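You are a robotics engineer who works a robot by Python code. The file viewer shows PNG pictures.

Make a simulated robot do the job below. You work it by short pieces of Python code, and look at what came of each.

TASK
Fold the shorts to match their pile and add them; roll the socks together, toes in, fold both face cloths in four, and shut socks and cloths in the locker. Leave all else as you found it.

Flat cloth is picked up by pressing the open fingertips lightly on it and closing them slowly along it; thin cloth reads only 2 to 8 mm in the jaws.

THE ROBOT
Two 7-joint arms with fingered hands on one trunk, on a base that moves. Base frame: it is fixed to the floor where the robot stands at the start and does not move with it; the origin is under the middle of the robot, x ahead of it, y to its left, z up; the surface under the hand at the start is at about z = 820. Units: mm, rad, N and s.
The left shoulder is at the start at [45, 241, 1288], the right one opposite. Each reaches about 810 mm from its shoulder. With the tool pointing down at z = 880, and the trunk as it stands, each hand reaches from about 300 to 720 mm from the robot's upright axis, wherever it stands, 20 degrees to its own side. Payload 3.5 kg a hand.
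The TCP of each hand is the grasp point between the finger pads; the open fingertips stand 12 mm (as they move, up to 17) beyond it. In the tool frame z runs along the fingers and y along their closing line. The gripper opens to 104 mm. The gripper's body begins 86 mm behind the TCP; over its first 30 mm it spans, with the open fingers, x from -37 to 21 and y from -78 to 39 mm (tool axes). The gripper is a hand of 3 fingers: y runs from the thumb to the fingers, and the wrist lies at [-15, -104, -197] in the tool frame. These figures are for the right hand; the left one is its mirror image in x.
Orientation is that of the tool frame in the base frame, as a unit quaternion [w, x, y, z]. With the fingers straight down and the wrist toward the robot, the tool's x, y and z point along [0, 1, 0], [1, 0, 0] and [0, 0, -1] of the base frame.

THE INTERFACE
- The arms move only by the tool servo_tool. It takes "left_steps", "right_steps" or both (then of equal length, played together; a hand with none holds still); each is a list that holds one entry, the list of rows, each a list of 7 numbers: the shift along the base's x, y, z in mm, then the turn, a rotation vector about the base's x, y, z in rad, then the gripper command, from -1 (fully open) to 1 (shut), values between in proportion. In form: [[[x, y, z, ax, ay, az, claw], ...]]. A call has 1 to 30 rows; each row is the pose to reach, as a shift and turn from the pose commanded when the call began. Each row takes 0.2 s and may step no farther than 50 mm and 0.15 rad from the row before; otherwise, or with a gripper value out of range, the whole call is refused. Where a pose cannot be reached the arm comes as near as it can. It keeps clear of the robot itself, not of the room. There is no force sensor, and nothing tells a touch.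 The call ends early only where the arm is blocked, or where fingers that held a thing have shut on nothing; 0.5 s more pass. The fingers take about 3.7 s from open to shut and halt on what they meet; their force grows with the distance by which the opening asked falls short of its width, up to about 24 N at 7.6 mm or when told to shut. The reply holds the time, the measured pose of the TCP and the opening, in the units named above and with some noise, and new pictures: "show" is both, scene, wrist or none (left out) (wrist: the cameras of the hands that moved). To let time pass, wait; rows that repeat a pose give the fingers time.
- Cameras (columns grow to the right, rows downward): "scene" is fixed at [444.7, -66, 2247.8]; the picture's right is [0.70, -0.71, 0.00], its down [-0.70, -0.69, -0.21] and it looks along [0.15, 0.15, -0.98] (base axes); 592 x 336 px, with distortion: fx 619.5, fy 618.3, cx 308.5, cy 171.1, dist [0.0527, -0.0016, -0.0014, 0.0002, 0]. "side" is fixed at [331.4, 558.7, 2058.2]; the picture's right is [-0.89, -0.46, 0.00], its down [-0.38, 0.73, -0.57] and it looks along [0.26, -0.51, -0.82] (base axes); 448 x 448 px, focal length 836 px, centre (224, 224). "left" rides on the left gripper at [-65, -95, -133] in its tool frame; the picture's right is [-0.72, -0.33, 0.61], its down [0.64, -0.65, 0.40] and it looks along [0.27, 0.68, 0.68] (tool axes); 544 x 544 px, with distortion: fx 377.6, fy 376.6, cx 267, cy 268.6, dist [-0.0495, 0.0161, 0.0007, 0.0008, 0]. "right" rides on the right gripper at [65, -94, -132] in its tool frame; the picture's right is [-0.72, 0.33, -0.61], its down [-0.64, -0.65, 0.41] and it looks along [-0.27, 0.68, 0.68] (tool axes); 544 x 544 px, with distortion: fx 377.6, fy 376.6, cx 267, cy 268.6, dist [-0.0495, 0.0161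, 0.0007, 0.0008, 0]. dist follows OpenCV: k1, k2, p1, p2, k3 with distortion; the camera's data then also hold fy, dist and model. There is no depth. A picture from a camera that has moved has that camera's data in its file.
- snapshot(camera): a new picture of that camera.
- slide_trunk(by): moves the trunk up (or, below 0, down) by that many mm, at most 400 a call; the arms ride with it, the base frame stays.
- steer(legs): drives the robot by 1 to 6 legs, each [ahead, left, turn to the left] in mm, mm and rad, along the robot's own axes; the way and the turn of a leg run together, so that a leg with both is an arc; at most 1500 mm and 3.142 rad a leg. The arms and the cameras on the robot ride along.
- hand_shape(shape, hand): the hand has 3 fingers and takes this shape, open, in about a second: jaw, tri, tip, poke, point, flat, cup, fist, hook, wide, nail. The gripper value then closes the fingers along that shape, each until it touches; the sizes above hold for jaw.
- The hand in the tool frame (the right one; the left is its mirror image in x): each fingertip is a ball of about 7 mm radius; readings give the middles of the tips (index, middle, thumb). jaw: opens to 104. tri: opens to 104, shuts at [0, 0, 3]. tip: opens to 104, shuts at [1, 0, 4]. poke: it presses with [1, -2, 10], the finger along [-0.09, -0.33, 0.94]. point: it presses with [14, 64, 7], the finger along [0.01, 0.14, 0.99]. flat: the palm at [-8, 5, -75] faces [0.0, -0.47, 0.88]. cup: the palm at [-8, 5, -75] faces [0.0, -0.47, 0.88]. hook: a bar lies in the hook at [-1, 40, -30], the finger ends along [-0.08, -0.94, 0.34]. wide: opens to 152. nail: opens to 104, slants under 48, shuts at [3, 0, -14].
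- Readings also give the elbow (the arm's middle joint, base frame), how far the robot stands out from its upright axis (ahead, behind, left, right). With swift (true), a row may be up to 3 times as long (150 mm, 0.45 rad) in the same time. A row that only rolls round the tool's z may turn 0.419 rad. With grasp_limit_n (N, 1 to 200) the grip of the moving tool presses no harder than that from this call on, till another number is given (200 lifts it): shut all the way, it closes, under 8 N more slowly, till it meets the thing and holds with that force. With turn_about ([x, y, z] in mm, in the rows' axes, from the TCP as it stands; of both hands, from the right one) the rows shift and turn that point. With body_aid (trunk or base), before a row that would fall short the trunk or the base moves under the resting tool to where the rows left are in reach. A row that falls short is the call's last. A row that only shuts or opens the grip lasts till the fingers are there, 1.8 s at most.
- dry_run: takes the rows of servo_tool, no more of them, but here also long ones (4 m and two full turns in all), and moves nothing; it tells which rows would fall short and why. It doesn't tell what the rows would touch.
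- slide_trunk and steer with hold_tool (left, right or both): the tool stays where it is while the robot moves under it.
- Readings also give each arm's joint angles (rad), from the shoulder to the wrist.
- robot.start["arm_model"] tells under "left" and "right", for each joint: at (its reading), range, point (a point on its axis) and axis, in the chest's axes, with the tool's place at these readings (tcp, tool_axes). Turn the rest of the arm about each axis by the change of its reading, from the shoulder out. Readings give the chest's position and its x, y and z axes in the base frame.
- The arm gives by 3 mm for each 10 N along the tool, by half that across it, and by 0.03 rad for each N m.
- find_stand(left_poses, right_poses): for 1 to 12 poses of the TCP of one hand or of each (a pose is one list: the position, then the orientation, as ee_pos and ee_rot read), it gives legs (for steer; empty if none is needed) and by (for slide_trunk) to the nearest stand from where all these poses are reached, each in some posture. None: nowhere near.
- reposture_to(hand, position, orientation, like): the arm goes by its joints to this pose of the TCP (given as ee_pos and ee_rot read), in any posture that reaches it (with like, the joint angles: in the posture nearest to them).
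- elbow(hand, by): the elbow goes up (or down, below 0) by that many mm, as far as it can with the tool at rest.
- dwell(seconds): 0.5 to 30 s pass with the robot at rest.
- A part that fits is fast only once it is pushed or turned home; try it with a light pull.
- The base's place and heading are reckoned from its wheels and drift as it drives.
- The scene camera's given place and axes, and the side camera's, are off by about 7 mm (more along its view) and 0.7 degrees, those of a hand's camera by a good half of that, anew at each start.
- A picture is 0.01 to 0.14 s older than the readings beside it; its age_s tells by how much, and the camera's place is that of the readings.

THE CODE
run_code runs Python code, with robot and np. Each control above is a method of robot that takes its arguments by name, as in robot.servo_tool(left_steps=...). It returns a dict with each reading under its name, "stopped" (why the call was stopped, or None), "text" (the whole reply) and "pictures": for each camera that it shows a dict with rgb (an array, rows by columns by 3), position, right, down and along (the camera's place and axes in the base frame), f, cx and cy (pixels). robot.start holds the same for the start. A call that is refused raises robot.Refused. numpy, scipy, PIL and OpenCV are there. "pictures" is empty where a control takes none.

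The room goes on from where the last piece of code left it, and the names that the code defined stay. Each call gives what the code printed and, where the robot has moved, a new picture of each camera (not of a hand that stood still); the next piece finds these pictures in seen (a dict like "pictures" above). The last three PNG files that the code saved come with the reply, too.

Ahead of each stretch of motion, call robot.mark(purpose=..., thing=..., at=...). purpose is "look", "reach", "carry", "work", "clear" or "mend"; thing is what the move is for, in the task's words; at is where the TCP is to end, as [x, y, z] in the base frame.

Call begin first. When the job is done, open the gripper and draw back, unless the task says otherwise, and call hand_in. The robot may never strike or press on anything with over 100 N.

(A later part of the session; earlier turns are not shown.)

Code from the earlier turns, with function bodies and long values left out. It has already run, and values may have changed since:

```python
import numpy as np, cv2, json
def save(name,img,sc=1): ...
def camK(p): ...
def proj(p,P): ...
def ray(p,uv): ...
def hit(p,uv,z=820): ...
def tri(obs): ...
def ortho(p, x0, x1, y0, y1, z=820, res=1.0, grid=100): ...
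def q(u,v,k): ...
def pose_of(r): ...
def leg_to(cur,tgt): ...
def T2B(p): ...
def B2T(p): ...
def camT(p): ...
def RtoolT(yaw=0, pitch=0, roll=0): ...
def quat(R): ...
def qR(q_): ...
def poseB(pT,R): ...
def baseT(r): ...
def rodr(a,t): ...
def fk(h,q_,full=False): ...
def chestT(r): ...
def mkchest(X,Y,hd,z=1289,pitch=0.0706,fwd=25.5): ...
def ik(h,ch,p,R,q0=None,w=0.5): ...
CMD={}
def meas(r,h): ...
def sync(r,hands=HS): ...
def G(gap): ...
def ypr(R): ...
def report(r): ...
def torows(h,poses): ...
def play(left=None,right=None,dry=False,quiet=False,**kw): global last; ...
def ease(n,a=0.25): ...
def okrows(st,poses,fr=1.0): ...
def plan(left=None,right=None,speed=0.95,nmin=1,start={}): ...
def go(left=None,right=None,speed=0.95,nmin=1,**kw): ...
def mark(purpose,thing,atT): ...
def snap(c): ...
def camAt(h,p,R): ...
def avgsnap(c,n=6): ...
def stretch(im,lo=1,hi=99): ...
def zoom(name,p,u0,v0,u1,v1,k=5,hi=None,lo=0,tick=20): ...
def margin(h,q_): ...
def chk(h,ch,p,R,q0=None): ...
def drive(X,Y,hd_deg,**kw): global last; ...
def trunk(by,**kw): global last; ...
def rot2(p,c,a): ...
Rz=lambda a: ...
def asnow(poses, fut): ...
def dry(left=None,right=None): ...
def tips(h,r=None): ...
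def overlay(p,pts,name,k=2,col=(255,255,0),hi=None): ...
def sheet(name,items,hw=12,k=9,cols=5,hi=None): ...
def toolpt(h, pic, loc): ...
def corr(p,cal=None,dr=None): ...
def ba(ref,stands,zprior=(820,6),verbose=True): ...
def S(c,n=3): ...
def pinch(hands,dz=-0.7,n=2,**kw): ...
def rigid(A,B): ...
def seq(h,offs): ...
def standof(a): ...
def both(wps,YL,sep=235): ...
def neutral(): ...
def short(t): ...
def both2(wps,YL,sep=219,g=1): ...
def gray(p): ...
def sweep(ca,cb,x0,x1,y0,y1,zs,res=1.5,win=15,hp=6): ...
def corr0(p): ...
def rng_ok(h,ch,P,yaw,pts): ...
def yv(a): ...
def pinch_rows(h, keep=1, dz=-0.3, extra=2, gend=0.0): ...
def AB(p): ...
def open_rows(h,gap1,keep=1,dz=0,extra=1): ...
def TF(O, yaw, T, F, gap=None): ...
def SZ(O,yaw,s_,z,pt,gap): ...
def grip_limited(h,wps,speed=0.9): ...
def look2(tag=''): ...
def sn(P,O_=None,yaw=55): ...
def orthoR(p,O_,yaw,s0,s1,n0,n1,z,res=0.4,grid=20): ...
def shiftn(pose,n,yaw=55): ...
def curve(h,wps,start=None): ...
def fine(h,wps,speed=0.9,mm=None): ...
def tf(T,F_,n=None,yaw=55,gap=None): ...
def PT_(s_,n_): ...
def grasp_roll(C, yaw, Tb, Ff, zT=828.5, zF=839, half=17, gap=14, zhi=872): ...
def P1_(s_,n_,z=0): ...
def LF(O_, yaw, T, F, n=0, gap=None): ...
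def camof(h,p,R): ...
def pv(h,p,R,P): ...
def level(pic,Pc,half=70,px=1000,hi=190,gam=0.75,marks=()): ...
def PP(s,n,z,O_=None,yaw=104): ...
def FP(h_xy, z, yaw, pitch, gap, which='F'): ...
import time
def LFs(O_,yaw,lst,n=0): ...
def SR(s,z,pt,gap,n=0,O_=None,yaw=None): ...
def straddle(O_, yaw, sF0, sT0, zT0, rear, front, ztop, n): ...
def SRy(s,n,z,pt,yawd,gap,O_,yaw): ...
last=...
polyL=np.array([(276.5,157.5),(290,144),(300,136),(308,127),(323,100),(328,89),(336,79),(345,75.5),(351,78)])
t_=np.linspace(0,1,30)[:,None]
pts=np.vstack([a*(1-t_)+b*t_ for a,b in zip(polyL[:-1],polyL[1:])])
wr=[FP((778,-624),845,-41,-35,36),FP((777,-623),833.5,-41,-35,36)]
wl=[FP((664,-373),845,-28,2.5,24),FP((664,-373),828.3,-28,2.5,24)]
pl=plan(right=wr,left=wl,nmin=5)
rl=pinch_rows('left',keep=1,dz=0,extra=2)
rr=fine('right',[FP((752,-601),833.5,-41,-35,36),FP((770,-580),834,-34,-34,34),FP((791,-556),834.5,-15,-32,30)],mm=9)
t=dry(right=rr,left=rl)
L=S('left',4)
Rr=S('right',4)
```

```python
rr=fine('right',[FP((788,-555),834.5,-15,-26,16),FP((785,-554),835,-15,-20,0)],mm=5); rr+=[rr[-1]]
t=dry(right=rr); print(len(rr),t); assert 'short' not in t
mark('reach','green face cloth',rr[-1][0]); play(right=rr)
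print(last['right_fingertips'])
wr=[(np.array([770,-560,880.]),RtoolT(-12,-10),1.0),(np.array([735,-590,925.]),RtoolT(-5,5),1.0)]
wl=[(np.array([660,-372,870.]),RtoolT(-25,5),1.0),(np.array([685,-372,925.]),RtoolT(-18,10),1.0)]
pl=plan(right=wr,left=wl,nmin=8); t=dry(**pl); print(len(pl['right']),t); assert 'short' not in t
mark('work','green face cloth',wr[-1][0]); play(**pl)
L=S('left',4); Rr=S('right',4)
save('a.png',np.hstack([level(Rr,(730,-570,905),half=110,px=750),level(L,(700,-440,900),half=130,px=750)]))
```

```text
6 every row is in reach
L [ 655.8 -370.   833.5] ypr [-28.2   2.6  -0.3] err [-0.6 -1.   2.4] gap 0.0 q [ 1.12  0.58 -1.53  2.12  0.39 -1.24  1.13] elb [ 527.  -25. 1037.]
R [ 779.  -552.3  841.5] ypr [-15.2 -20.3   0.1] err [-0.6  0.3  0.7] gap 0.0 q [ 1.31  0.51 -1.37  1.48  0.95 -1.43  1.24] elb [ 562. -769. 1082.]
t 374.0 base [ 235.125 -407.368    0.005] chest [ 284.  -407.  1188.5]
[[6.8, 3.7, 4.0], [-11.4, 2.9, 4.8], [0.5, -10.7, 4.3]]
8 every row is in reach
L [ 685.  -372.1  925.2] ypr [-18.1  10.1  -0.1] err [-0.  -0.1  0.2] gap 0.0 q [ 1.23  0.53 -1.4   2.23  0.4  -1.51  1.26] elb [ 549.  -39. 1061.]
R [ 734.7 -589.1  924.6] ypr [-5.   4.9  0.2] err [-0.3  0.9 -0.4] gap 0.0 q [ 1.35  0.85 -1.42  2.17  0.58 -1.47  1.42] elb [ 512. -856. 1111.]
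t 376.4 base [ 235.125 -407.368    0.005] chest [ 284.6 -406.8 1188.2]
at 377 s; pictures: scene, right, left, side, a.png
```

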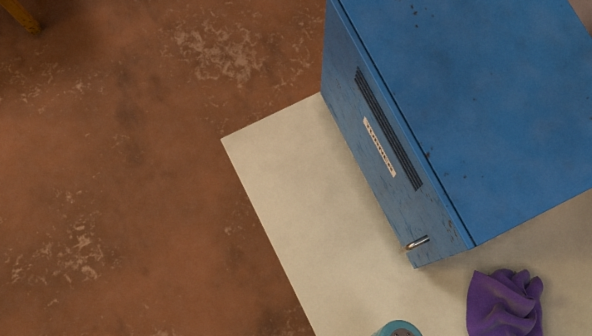

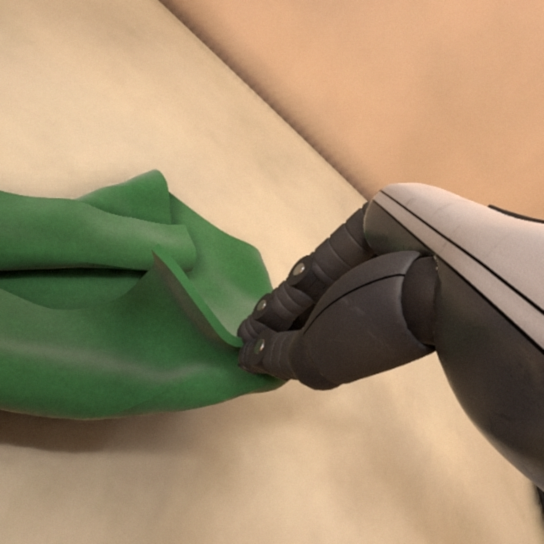

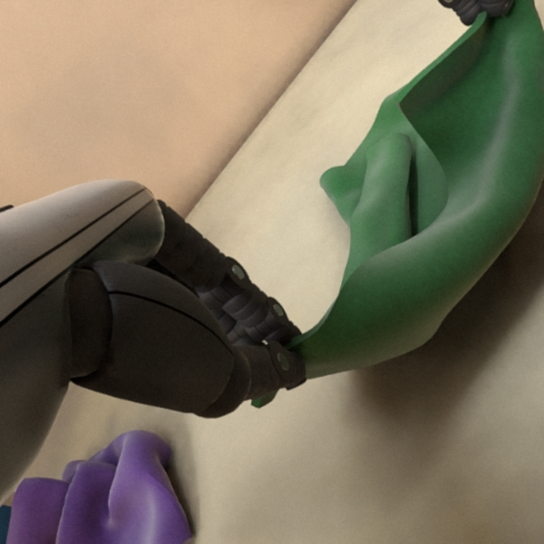

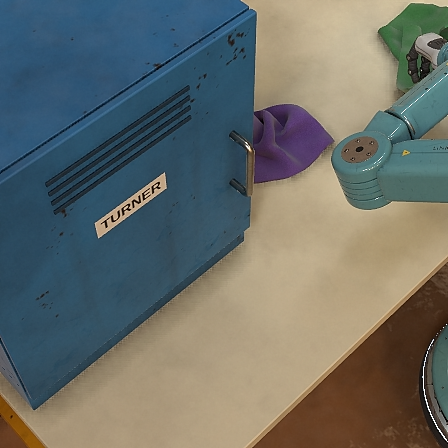

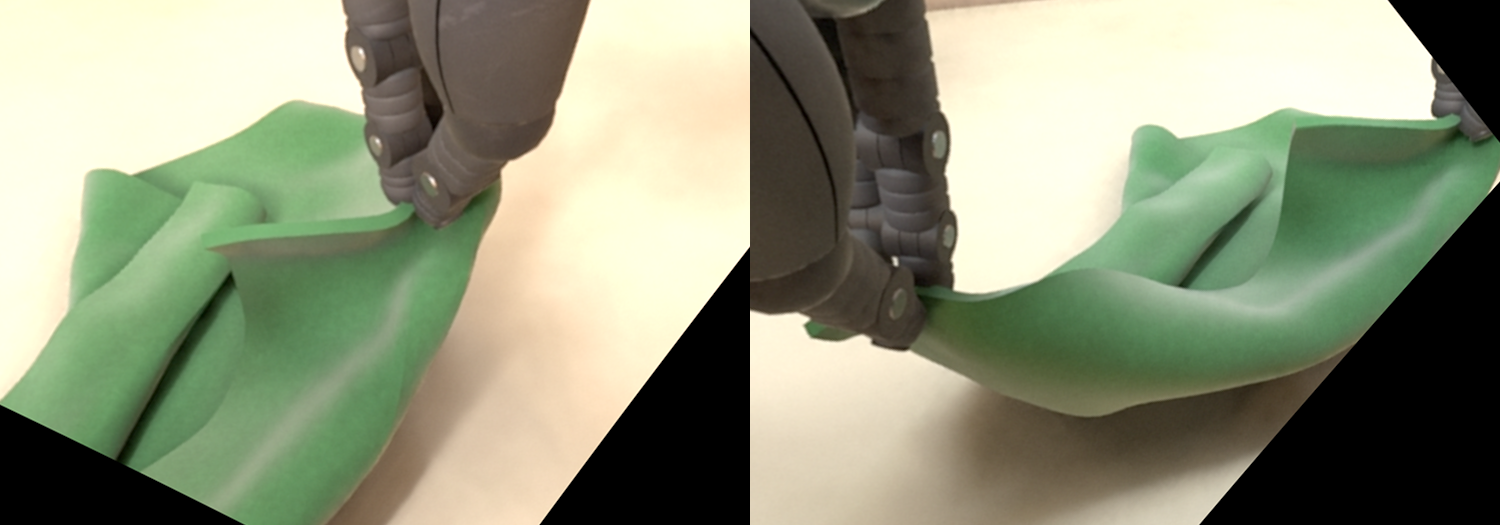

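```python
wr=[(np.array([775,-625,1010.]),RtoolT(0,14,18),1.0),(np.array([850,-640,1112.]),RtoolT(5,20,38),1.0)]
wl=[(np.array([755,-378,1035.]),RtoolT(-14,16),1.0),(np.array([850,-385,1158.]),RtoolT(-10,22,-8),1.0)]
pl=plan(right=wr,left=wl,nmin=12); t=dry(**pl); print(len(pl['right']),t); assert 'short' not in t
mark('work','green face cloth',wr[-1][0]); play(**pl)
time.sleep(1.5)
L=S('left',1); Rr=S('right',1); sd=S('side',2)
save('a.png',np.hstack([level(L,(850,-500,1020),half=260,px=800),level(Rr,(850,-520,1020),half=260,px=800)]))
```

```text
12 every row is in reach
L [ 850.1 -385.7 1158.4] ypr [-9.9 22.3 -8. ] err [ 0.1 -0.7  0.4] gap 0.0 q [ 1.62  0.36 -1.07  1.69  0.7  -1.38  1.01] elb [ 595.  -83. 1172.]
R [ 850.7 -639.3 1112.7] ypr [ 4.8 20.1 38.1] err [0.7 0.7 0.7] gap 0.0 q [ 1.47  1.09 -1.15  1.66  1.64 -0.61  0.51] elb [ 466. -902. 1158.]
t 379.7 base [ 235.125 -407.368    0.005] chest [ 284.2 -406.9 1189.2]
at 382 s; pictures: scene, right, left, side, a.png
```

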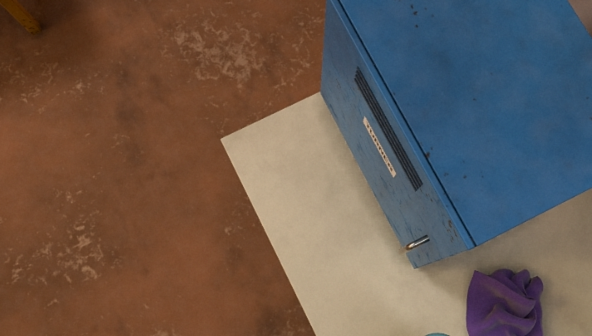

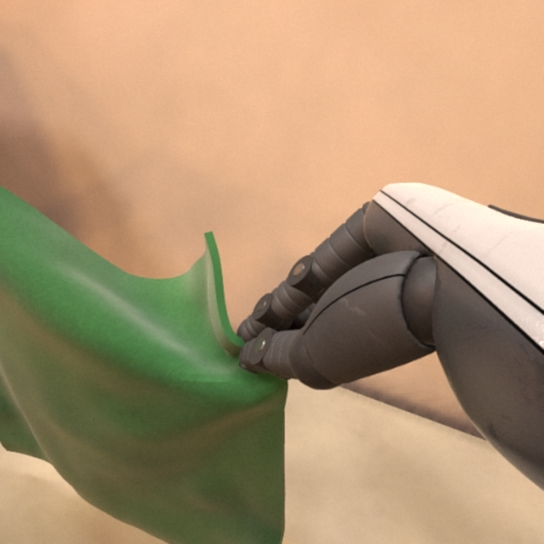

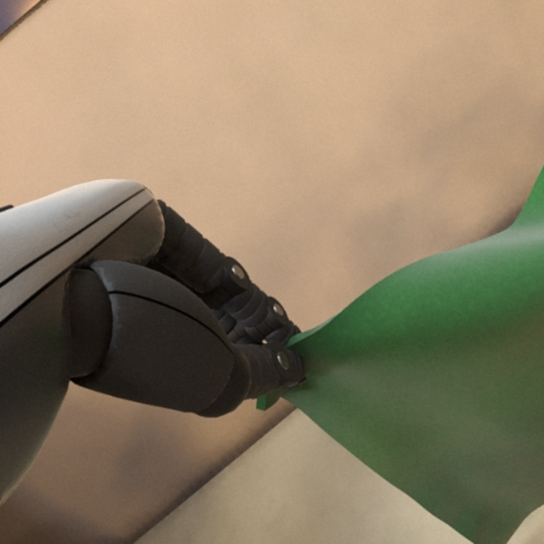

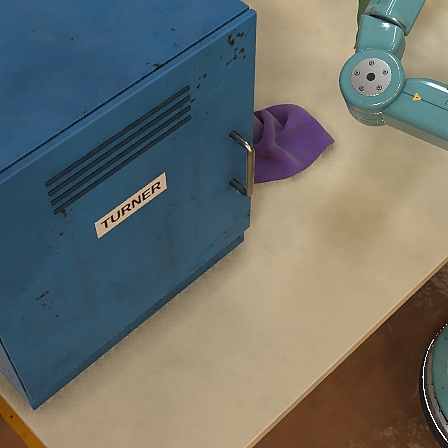

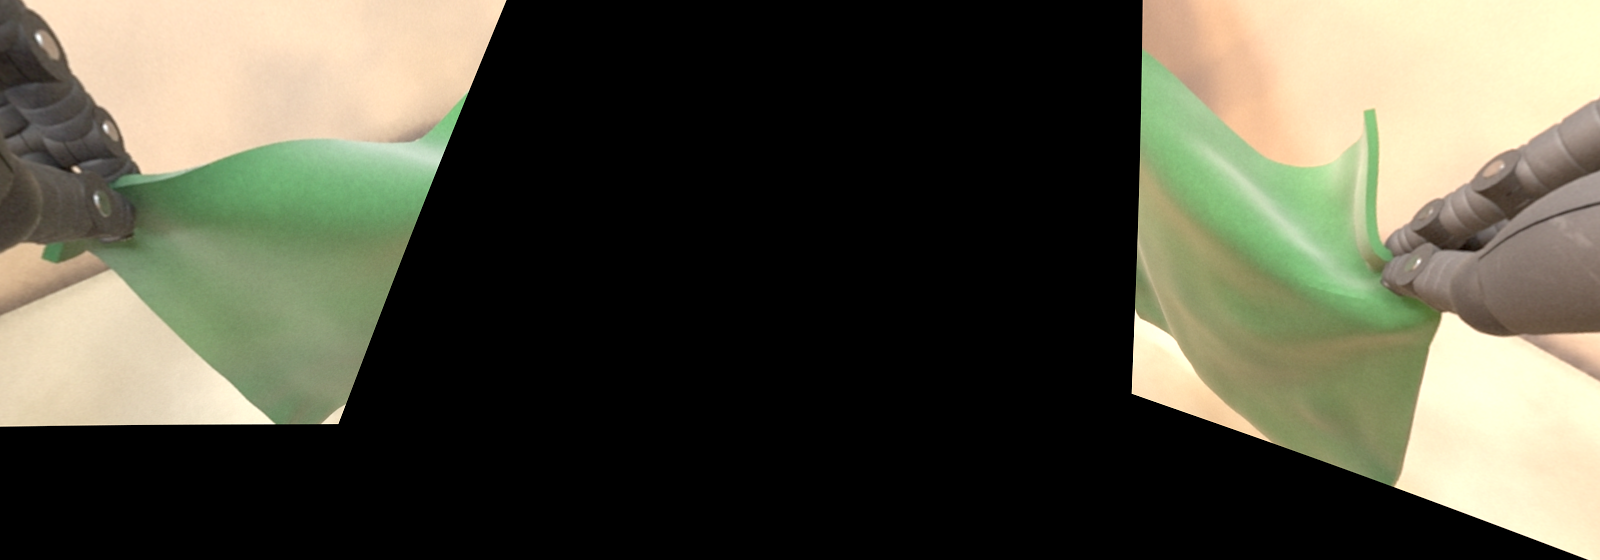

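```python
wl=[(np.array([862,-381,1135.]),RtoolT(-10,22,-8),1.0),(np.array([800,-381,1068.]),RtoolT(-10,20,-8),1.0),(np.array([730,-381,1000.]),RtoolT(-12,17,-8),1.0),(np.array([690,-381,968.]),RtoolT(-14,15,-8),1.0)]
wr=[(np.array([862,-644,1088.]),RtoolT(5,20,38),1.0),(np.array([802,-644,1021.]),RtoolT(5,18,38),1.0),(np.array([735,-644,955.]),RtoolT(5,15,36),1.0),(np.array([700,-644,922.]),RtoolT(5,13,35),1.0)]
pl=plan(right=wr,left=wl,nmin=14); t=dry(**pl); print(len(pl['right']),t); assert 'short' not in t
mark('work','green face cloth',wr[-1][0]); play(**pl)
L=S('left',4); Rr=S('right',4); sd=S('side',4)
save('a.png',np.hstack([ortho(c_,640,960,-720,-320,z=825,res=0.7,grid=50) for c_ in (L,Rr,sd)]))
```

```text
14 every row is in reach
L [ 690.  -381.3  968.4] ypr [-13.8  15.2  -8.3] err [-0.  -0.3  0.4] gap 0.0 q [ 1.2   0.55 -1.29  2.3   0.38 -1.49  1.33] elb [ 544.  -31. 1060.]
R [ 699.6 -643.5  922.5] ypr [ 4.9 12.7 35. ] err [-0.4  0.5  0.5] gap 0.0 q [ 0.89  1.41 -1.19  2.13  0.86 -0.25  1.12] elb [ 364. -940. 1139.]
t 385.3 base [ 235.125 -407.368    0.005] chest [ 284.2 -406.9 1189.3]
at 386 s; pictures: scene, right, left, side, a.png
```

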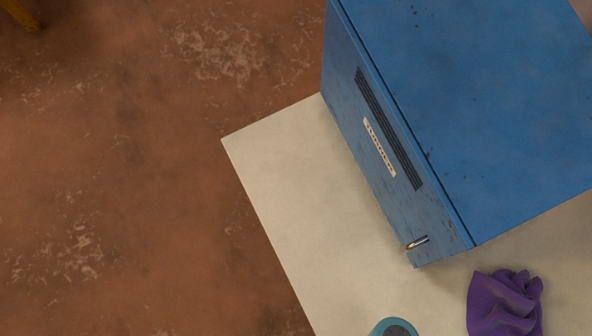

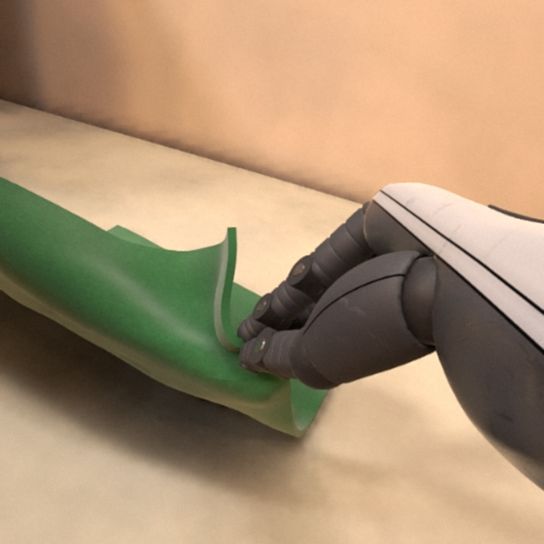

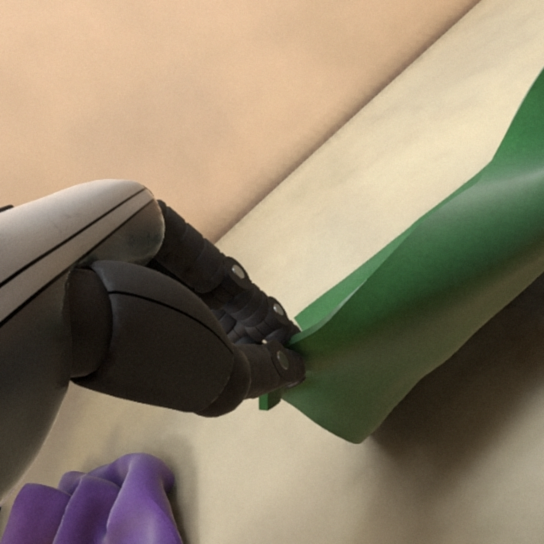

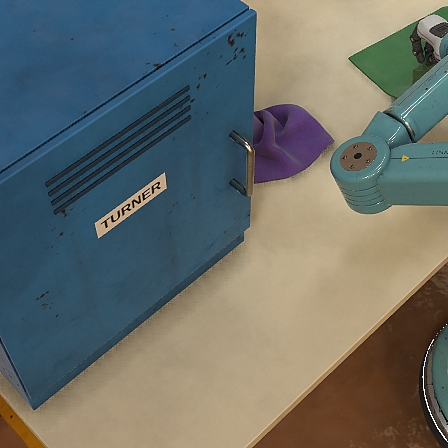

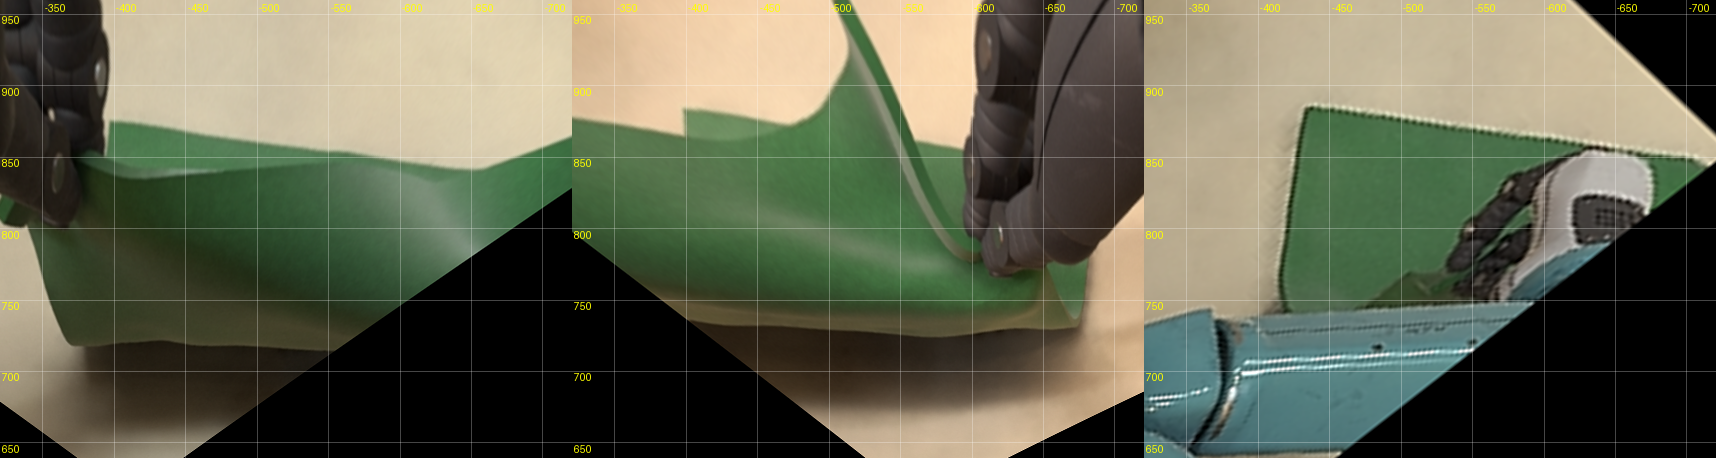

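```python
wl=[(np.array([755,-393,955.]),RtoolT(-16,8,-5),1.0),(np.array([815,-406,912.]),RtoolT(-16,0,0),1.0),(np.array([848,-414,866.]),RtoolT(-16,-4,0),1.0)]
wr=[(np.array([728,-654,912.]),RtoolT(-22,-6,27),1.0),(np.array([756,-664,888.]),RtoolT(-52,-22,13),1.0),(np.array([776,-671,862.]),RtoolT(-76,-30,3),1.0)]
pl=plan(right=wr,left=wl,nmin=14); t=dry(**pl); print(len(pl['right']),t); assert 'short' not in t
print([round(np.linalg.norm(a[0]-b[0])) for a,b in zip(pl['left'],pl['right'])])
mark('work','green face cloth',wr[-1][0]); play(**pl)
L=S('left',4); Rr=S('right',4); sd=S('side',4)
save('a.png',np.hstack([ortho(c_,660,940,-730,-330,z=826,res=0.6,grid=50) for c_ in (L,Rr)]))
```

```text
15 every row is in reach
[267, 266, 266, 265, 265, 265, 265, 265, 265, 265, 266, 266, 266, 267, 267]
L [ 847.8 -414.3  866.3] ypr [-16.1  -3.8  -0.2] err [-0.2 -0.3  0.3] gap 0.0 q [ 1.32  0.12 -1.31  1.14  0.74 -1.15  0.77] elb [ 587. -159. 1077.]
R [ 775.5 -670.6  862.2] ypr [-76.4 -30.1   3. ] err [-0.5  0.4  0.2] gap 0.0 q [ 1.18  0.75 -1.1   1.51  1.06 -1.64  2.01] elb [ 517. -834. 1078.]
t 389.6 base [ 235.125 -407.368    0.005] chest [ 284.2 -406.8 1189. ]
at 390 s; pictures: scene, right, left, side, a.png
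```

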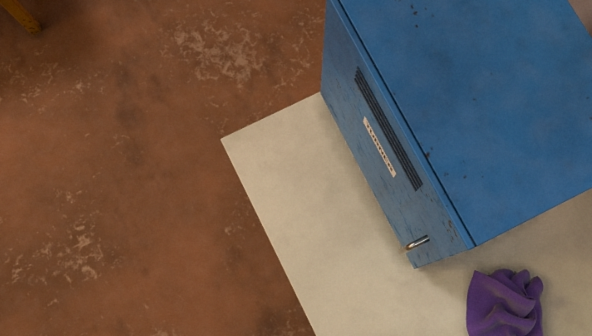

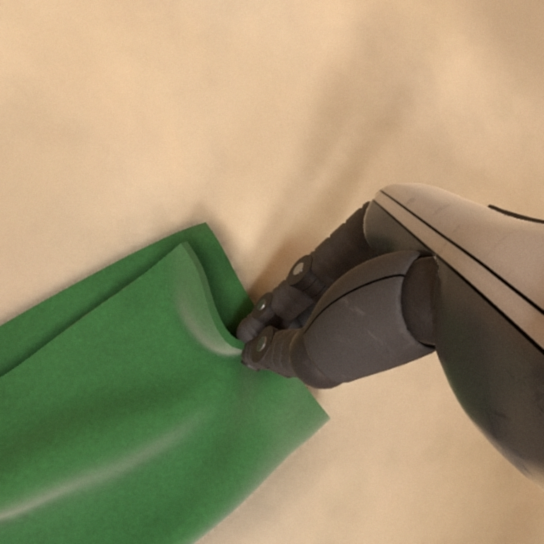

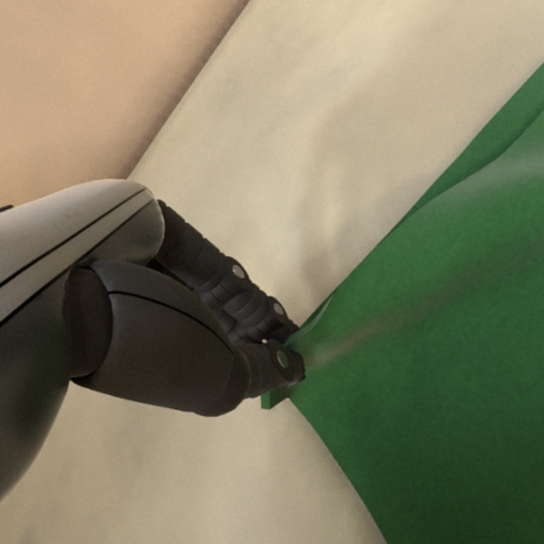

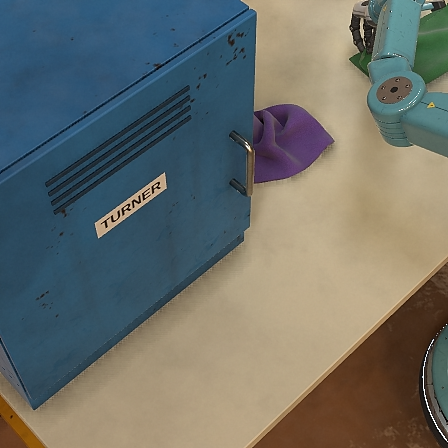

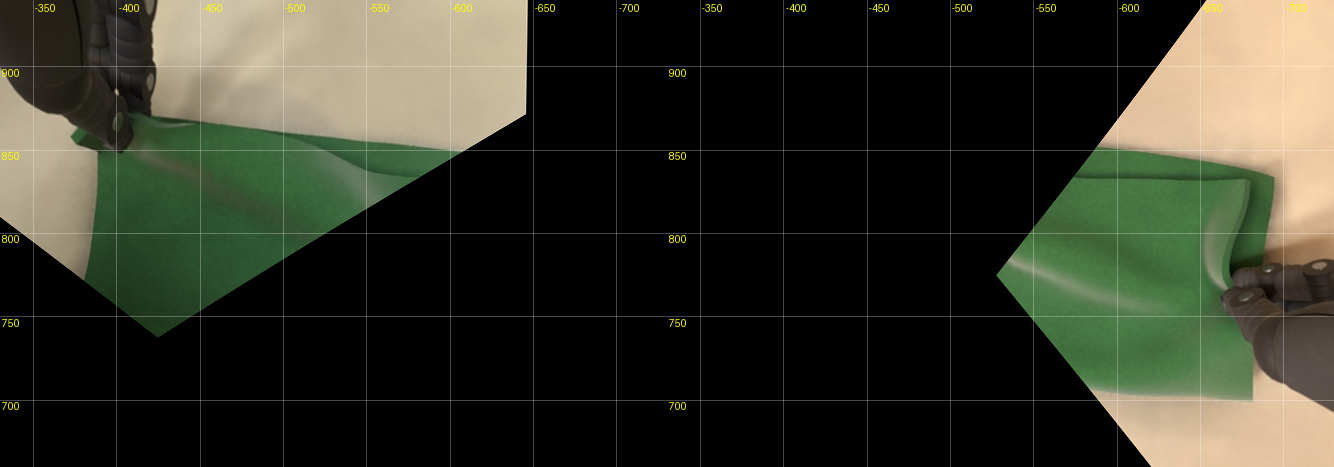

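```python
wl=[(np.array([865,-419,842.]),RtoolT(-16,-6,0),1.0)]
wr=[(np.array([780,-680,842.]),RtoolT(-84,-30,0),1.0)]
pl=plan(right=wr,left=wl,nmin=5); t=dry(**pl); print(len(pl['right']),t); assert 'short' not in t
mark('work','green face cloth',wr[-1][0]); play(**pl,quiet=True)
rl=open_rows('left',22,keep=-1,dz=3); rr=open_rows('right',22,keep=-1,dz=7)
t=dry(left=rl,right=rr); print(t); assert 'short' not in t
mark('clear','green face cloth',rr[-1][0]); play(left=rl,right=rr,quiet=True)
pl_,Rl,_=CMD['left']; pr_,Rr_,_=CMD['right']
wl=[(pl_+[2,2,35],Rl,G(24)),(np.array([790,-370,950.]),RtoolT(-35,0),G(30))]
wr=[(pr_+[0,-12,30],Rr_,G(26)),(np.array([770,-690,945.]),RtoolT(-20,-12),G(34))]
pl=plan(right=wr,left=wl,nmin=8); t=dry(**pl); print(len(pl['right']),t); assert 'short' not in t
play(**pl)
L=S('left',4); Rr=S('right',4); sd=S('side',4)
save('a.png',np.hstack([ortho(c_,660,940,-730,-330,z=828,res=0.6,grid=50) for c_ in (L,Rr)]))
```

```text
5 every row is in reach
every row is in reach
12 every row is in reach
L [ 789.  -370.2  949.7] ypr [-34.8   0.2  -0.1] err [-1.  -0.2 -0.3] gap 29.2 q [ 1.4   0.46 -1.28  1.68  0.96 -1.19  0.59] elb [ 575.  -57. 1107.]
R [ 770.  -689.6  945.4] ypr [-20.1 -12.    0.2] err [0.  0.4 0.4] gap 32.0 q [ 1.37  0.92 -1.2   1.81  0.99 -1.54  1.17] elb [ 502. -870. 1126.]
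t 395.5 base [ 235.158 -407.463    0.005] chest [ 284.6 -407.  1187.9]
at 396 s; pictures: scene, right, left, side, a.png
```

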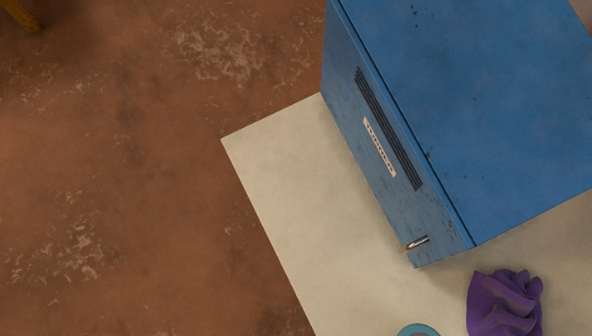

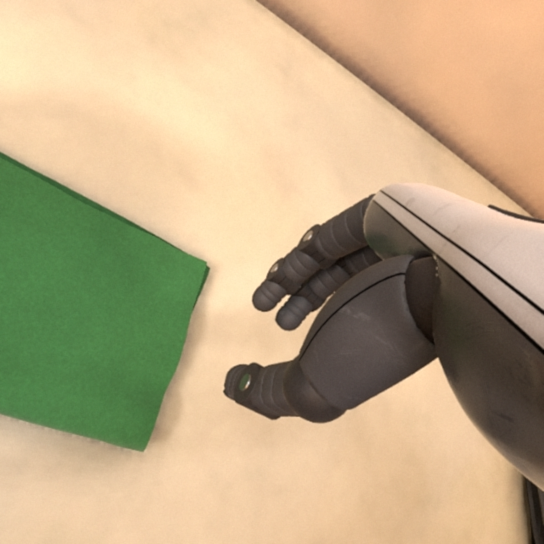

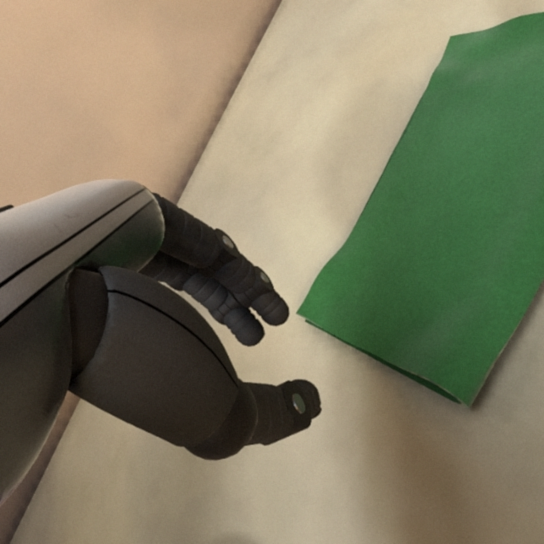

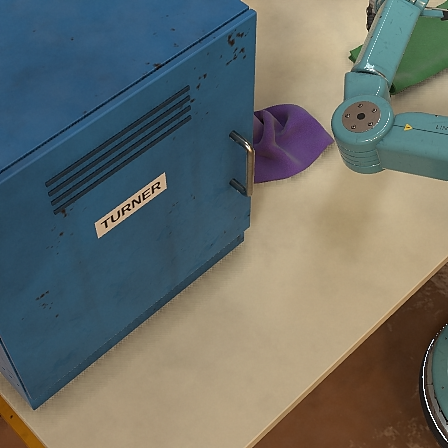

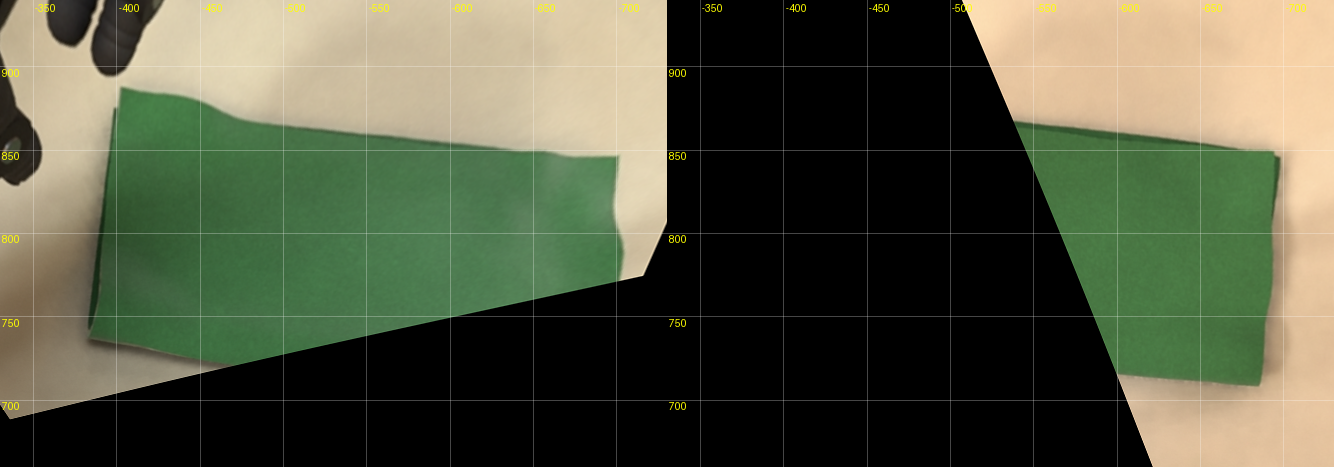

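```python
pg=(np.array([815,-425.5,832.3]),RtoolT(84,1),G(36))
wr=[(np.array([790,-560,925.]),RtoolT(40,-4),G(36)),(pg[0]+[0,-8,40],RtoolT(82,1),G(36)),pg]
wl=[(np.array([740,-260,965.]),RtoolT(-30,8),G(30)),(np.array([700,-130,950.]),RtoolT(-18,18),G(30))]
pl=plan(right=wr,left=wl,nmin=10); t=dry(**pl); print(len(pl['right']),t); assert 'short' not in t
mark('reach','green face cloth',pg[0]); play(**pl)
L=S('left',4); Rr=S('right',4)
save('a.png',np.hstack([ortho(Rr,720,900,-520,-360,z=828,res=0.3,grid=20),ortho(L,700,940,-200,13,z=835,res=0.4,grid=20)[:600]]))
print(np.round(tips('right'),1))
```

```text
17 every row is in reach
L [ 699.9 -129.5  950.1] ypr [-17.7  18.2  -0.2] err [-0.1  0.5  0.1] gap 29.2 q [ 0.99  1.45 -1.14  2.34  0.55 -0.7   0.99] elb [ 358.  130. 1153.]
R [ 815.8 -424.4  837. ] ypr [83.7  1.  -0.1] err [0.8 1.1 4.7] gap 33.9 q [ 1.26  0.18 -1.19  0.88  1.59 -1.08 -0.98] elb [ 581. -676. 1065.]
t 400.2 base [ 235.125 -407.368    0.005] chest [ 283.6 -407.  1188.6]
[[ 813.5 -400.8  833.3]
 [ 829.6 -402.1  833.4]
 [ 812.4 -450.6  834.1]]
at 400 s; pictures: scene, right, left, side, a.png
```

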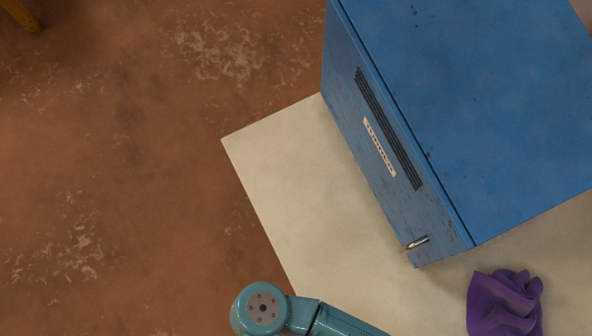

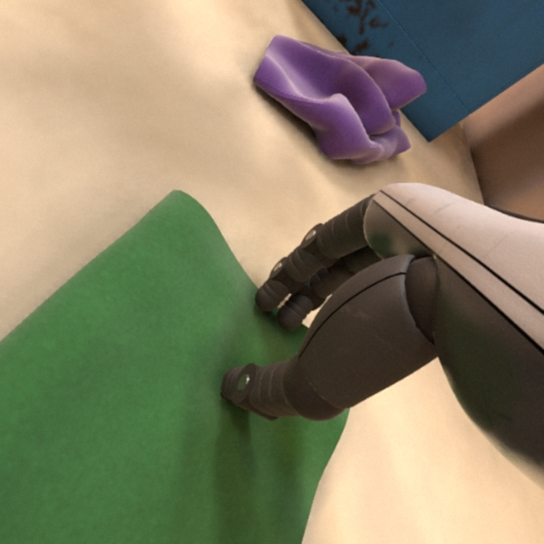

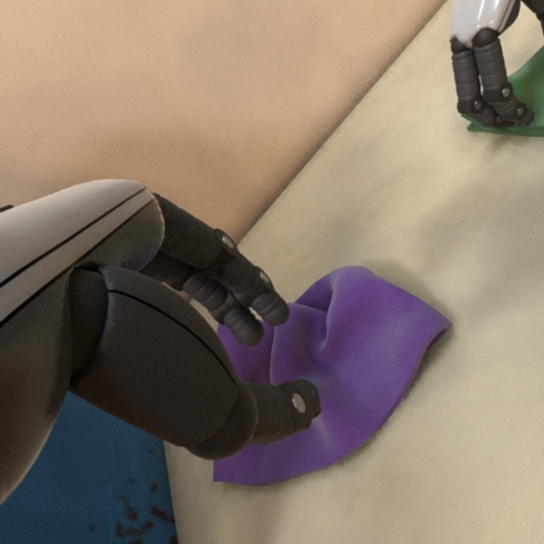

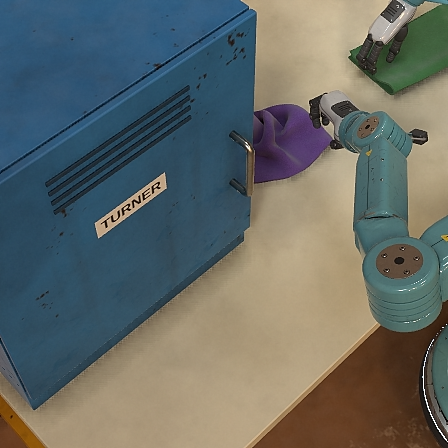

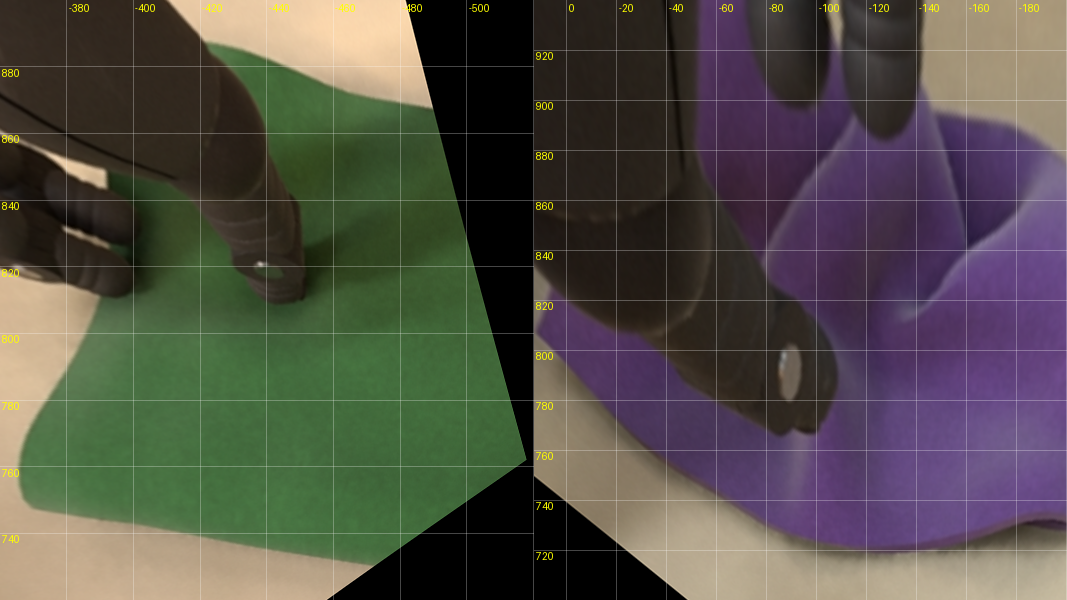

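```python
play(right=pinch_rows('right',keep=0,dz=1.5,extra=2))
print(last['right_fingertips'])
wr=[(np.array([814,-432,860.]),RtoolT(84,3),1.0),(np.array([811,-470,915.]),RtoolT(84,10),1.0),(np.array([805,-540,940.]),RtoolT(84,18),1.0),(np.array([800,-590,915.]),RtoolT(84,25),1.0)]
pl=plan(right=wr,nmin=14); t=dry(**pl); print(len(pl['right']),t); assert 'short' not in t
mark('work','green face cloth',(794,-640,852)); play(**pl)
L=S('left',4); Rr=S('right',4); sd=S('side',4)
save('a.png',np.hstack([ortho(c_,660,940,-760,-400,z=828,res=0.6,grid=50) for c_ in (Rr,sd)]))
save('b.png',level(L,(790,-560,860),half=140,px=900))
```

```text
L [ 700.2 -129.4  950. ] ypr [-17.7  18.2  -0.2] err [0.2 0.6 0. ] gap 29.2 q [ 0.99  1.45 -1.14  2.34  0.55 -0.7   0.99] elb [ 358.  130. 1153.]
R [ 815.  -423.9  836.7] ypr [83.7  1.2  0. ] err [-0.   1.6  2.9] gap 10.5 q [ 1.26  0.19 -1.19  0.89  1.59 -1.08 -0.98] elb [ 581. -677. 1064.]
t 402.5 base [ 235.125 -407.368    0.005] chest [ 284.1 -406.8 1188.5]
[[7.4, 13.0, 3.7], [-10.6, 12.2, 2.4], [1.7, -4.8, -0.6]]
14 every row is in reach
L [ 700.5 -129.4  949.9] ypr [-17.7  18.2  -0.2] err [ 0.5  0.6 -0.1] gap 29.2 q [ 0.99  1.45 -1.14  2.34  0.55 -0.7   0.99] elb [ 358.  130. 1153.]
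R [ 800.3 -589.6  915.4] ypr [83.6 25.1  0.3] err [0.3 0.4 0.4] gap 8.2 q [ 1.09  0.66 -0.84  1.1   2.05 -1.27 -1.36] elb [ 521. -815. 1055.]
t 405.9 base [ 235.125 -407.368    0.005] chest [ 284.4 -406.8 1188.6]
at 407 s; pictures: scene, right, side, a.png, b.png
```

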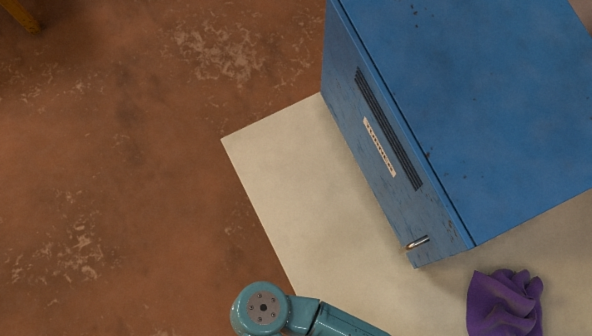

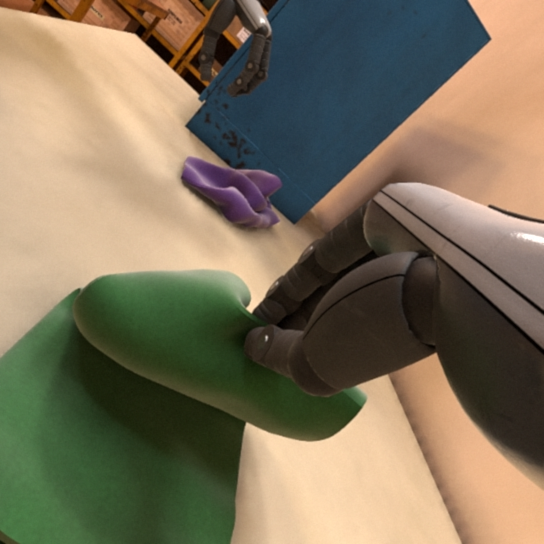

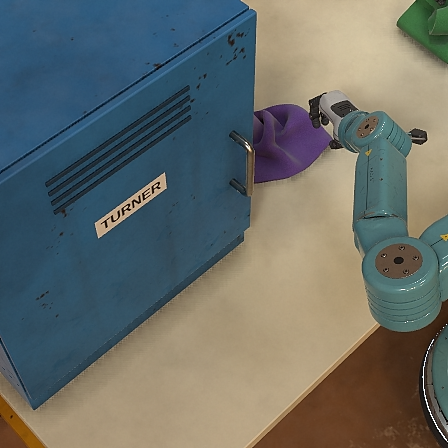

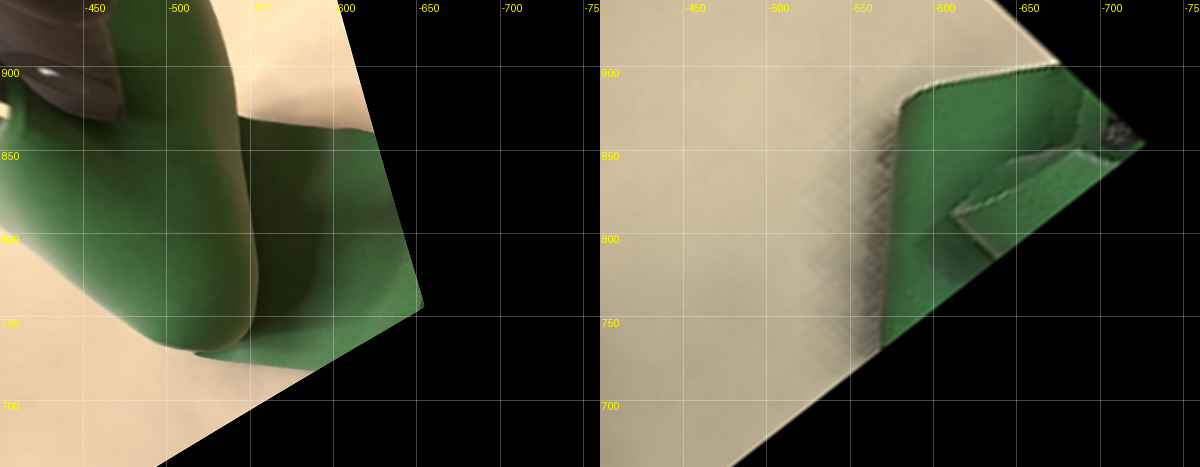

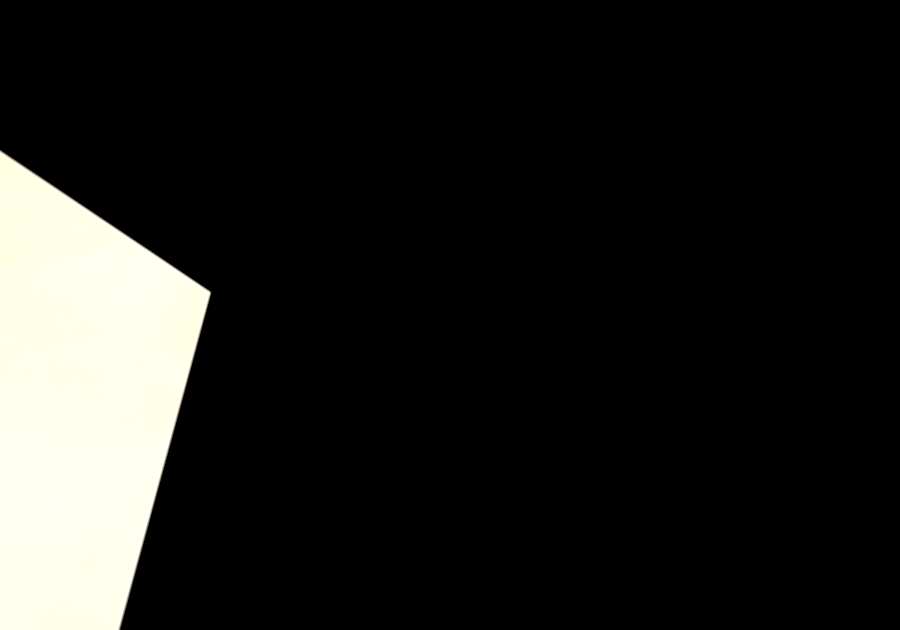

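```python
Rr=S('right',8); zoom('a.png',Rr,0,400,260,544,k=4,hi=170)
for uv in [(0,530),(14,543),(0,358),(235,540),(245,425)]: print(uv,np.round(hit(Rr,uv,829)))
```

```text
(0, 530) [ 754. -652.  829.]
(14, 543) [ 760. -654.  829.]
(0, 358) [ 718. -590.  829.]
(235, 540) [ 863. -622.  829.]
(245, 425) [ 869. -547.  829.]
at 407 s; pictures: a.png
```

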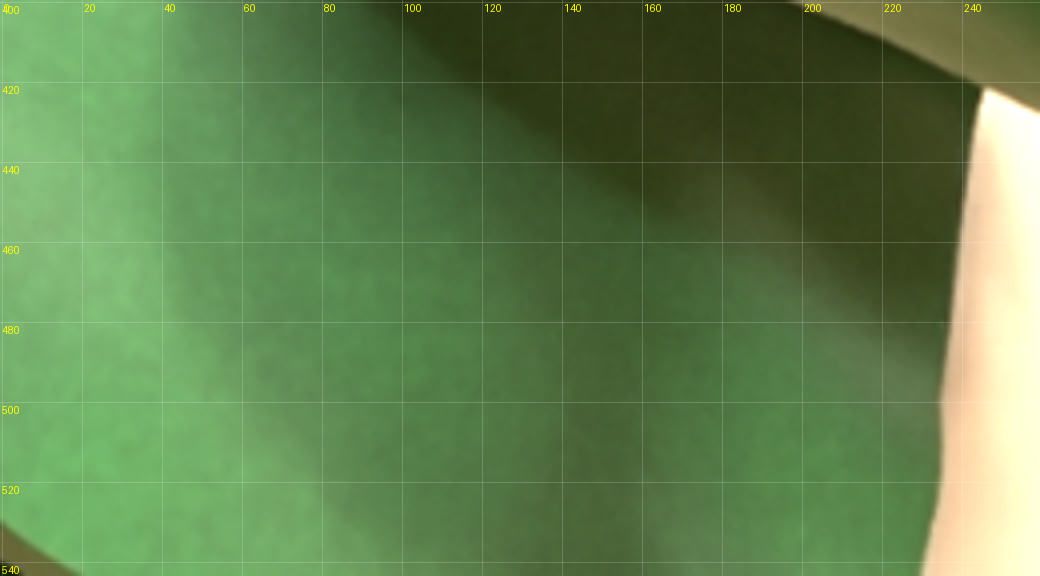

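```python
wr=[(np.array([799,-612,872.]),RtoolT(84,26),1.0)]
mark('work','green face cloth',wr[-1][0]); go(right=wr,nmin=6)
Rr=S('right',6); sd=S('side',4)
save('a.png',np.hstack([ortho(c_,680,920,-720,-480,z=830,res=0.4,grid=20) for c_ in (Rr,sd)]))
```

```text
L [ 700.5 -129.5  949.9] ypr [-17.7  18.2  -0.2] err [ 0.5  0.5 -0.1] gap 29.2 q [ 0.99  1.45 -1.14  2.34  0.55 -0.7   0.99] elb [ 358.  130. 1153.]
R [ 799.2 -611.3  872.3] ypr [83.8 26.  -0.1] err [0.2 0.7 0.3] gap 7.4 q [ 1.04  0.62 -0.81  0.94  2.07 -1.32 -1.53] elb [ 518. -806. 1041.]
t 408.7 base [ 235.125 -407.368    0.005] chest [ 284.4 -406.8 1188.6]
at 409 s; pictures: scene, right, side, a.png
```

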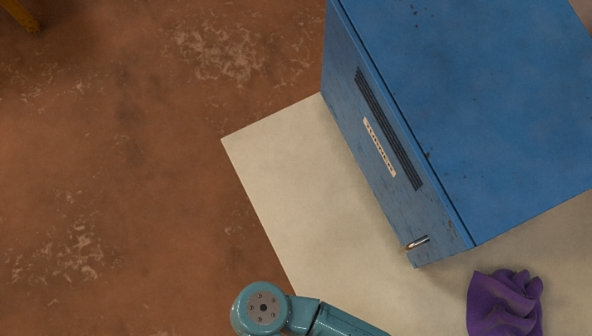

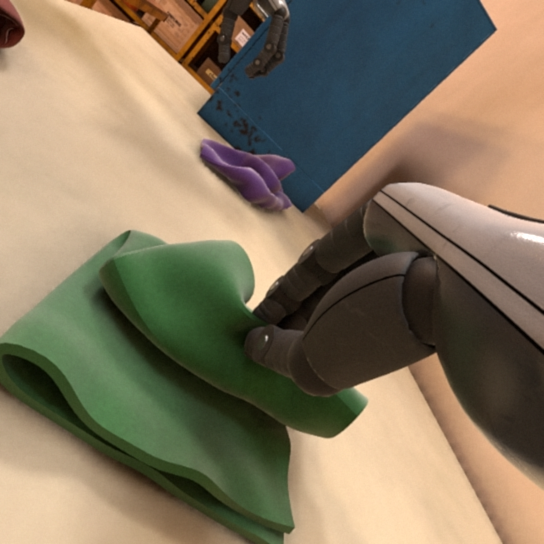

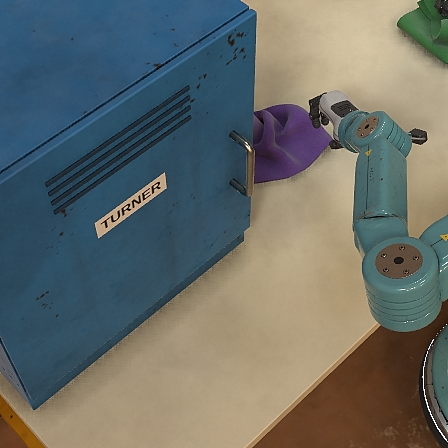

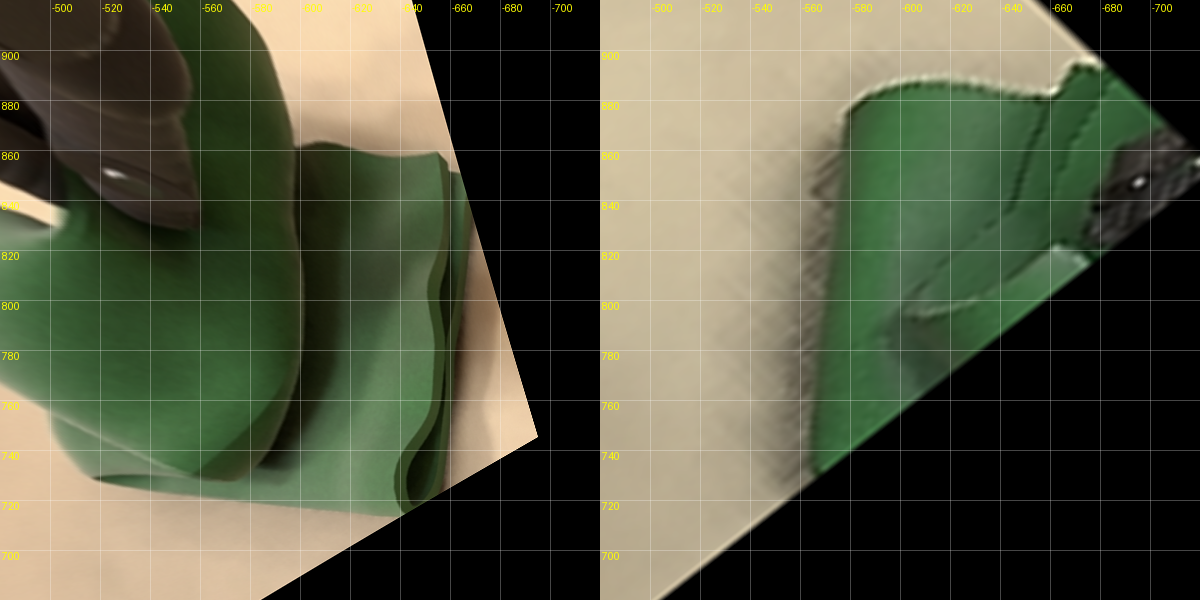

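```python
go(right=[(np.array([801,-594,855.]),RtoolT(84,32),1.0)],nmin=4,quiet=True)
Oe=(801,-594); Ye=-96
wr=LFs(Oe,Ye,[((22,847),(-10,862)),((48,848),(-8,866)),((68,856),(-2,872))])
r1=fine('right',wr,mm=7); t=dry(right=r1); print(len(r1),t); assert 'short' not in t
mark('clear','green face cloth',(770,-640,950)); play(right=r1,quiet=True)
go(right=[(PP(42,0,895,Oe,Ye),RtoolT(80,5),G(56)),(np.array([785,-625,950.]),RtoolT(55,-3),G(50))],nmin=6)
Rr=S('right',6); sd=S('side',4)
save('a.png',np.hstack([ortho(c_,680,920,-720,-480,z=836,res=0.4,grid=20) for c_ in (Rr,sd)]))
```

```text
11 every row is in reach
L [ 700.5 -129.5  949.8] ypr [-17.7  18.2  -0.2] err [ 0.5  0.5 -0.2] gap 29.2 q [ 0.99  1.45 -1.14  2.34  0.55 -0.7   0.99] elb [ 358.  130. 1153.]
R [ 785.4 -624.2  950.1] ypr [54.8 -2.8 -0. ] err [0.4 0.8 0.1] gap 49.9 q [ 1.31  0.86 -1.09  1.61  1.49 -1.17 -0.31] elb [ 510. -859. 1113.]
t 414.6 base [ 235.125 -407.368    0.005] chest [ 284.5 -406.8 1188.5]
at 415 s; pictures: scene, right, side, a.png
```

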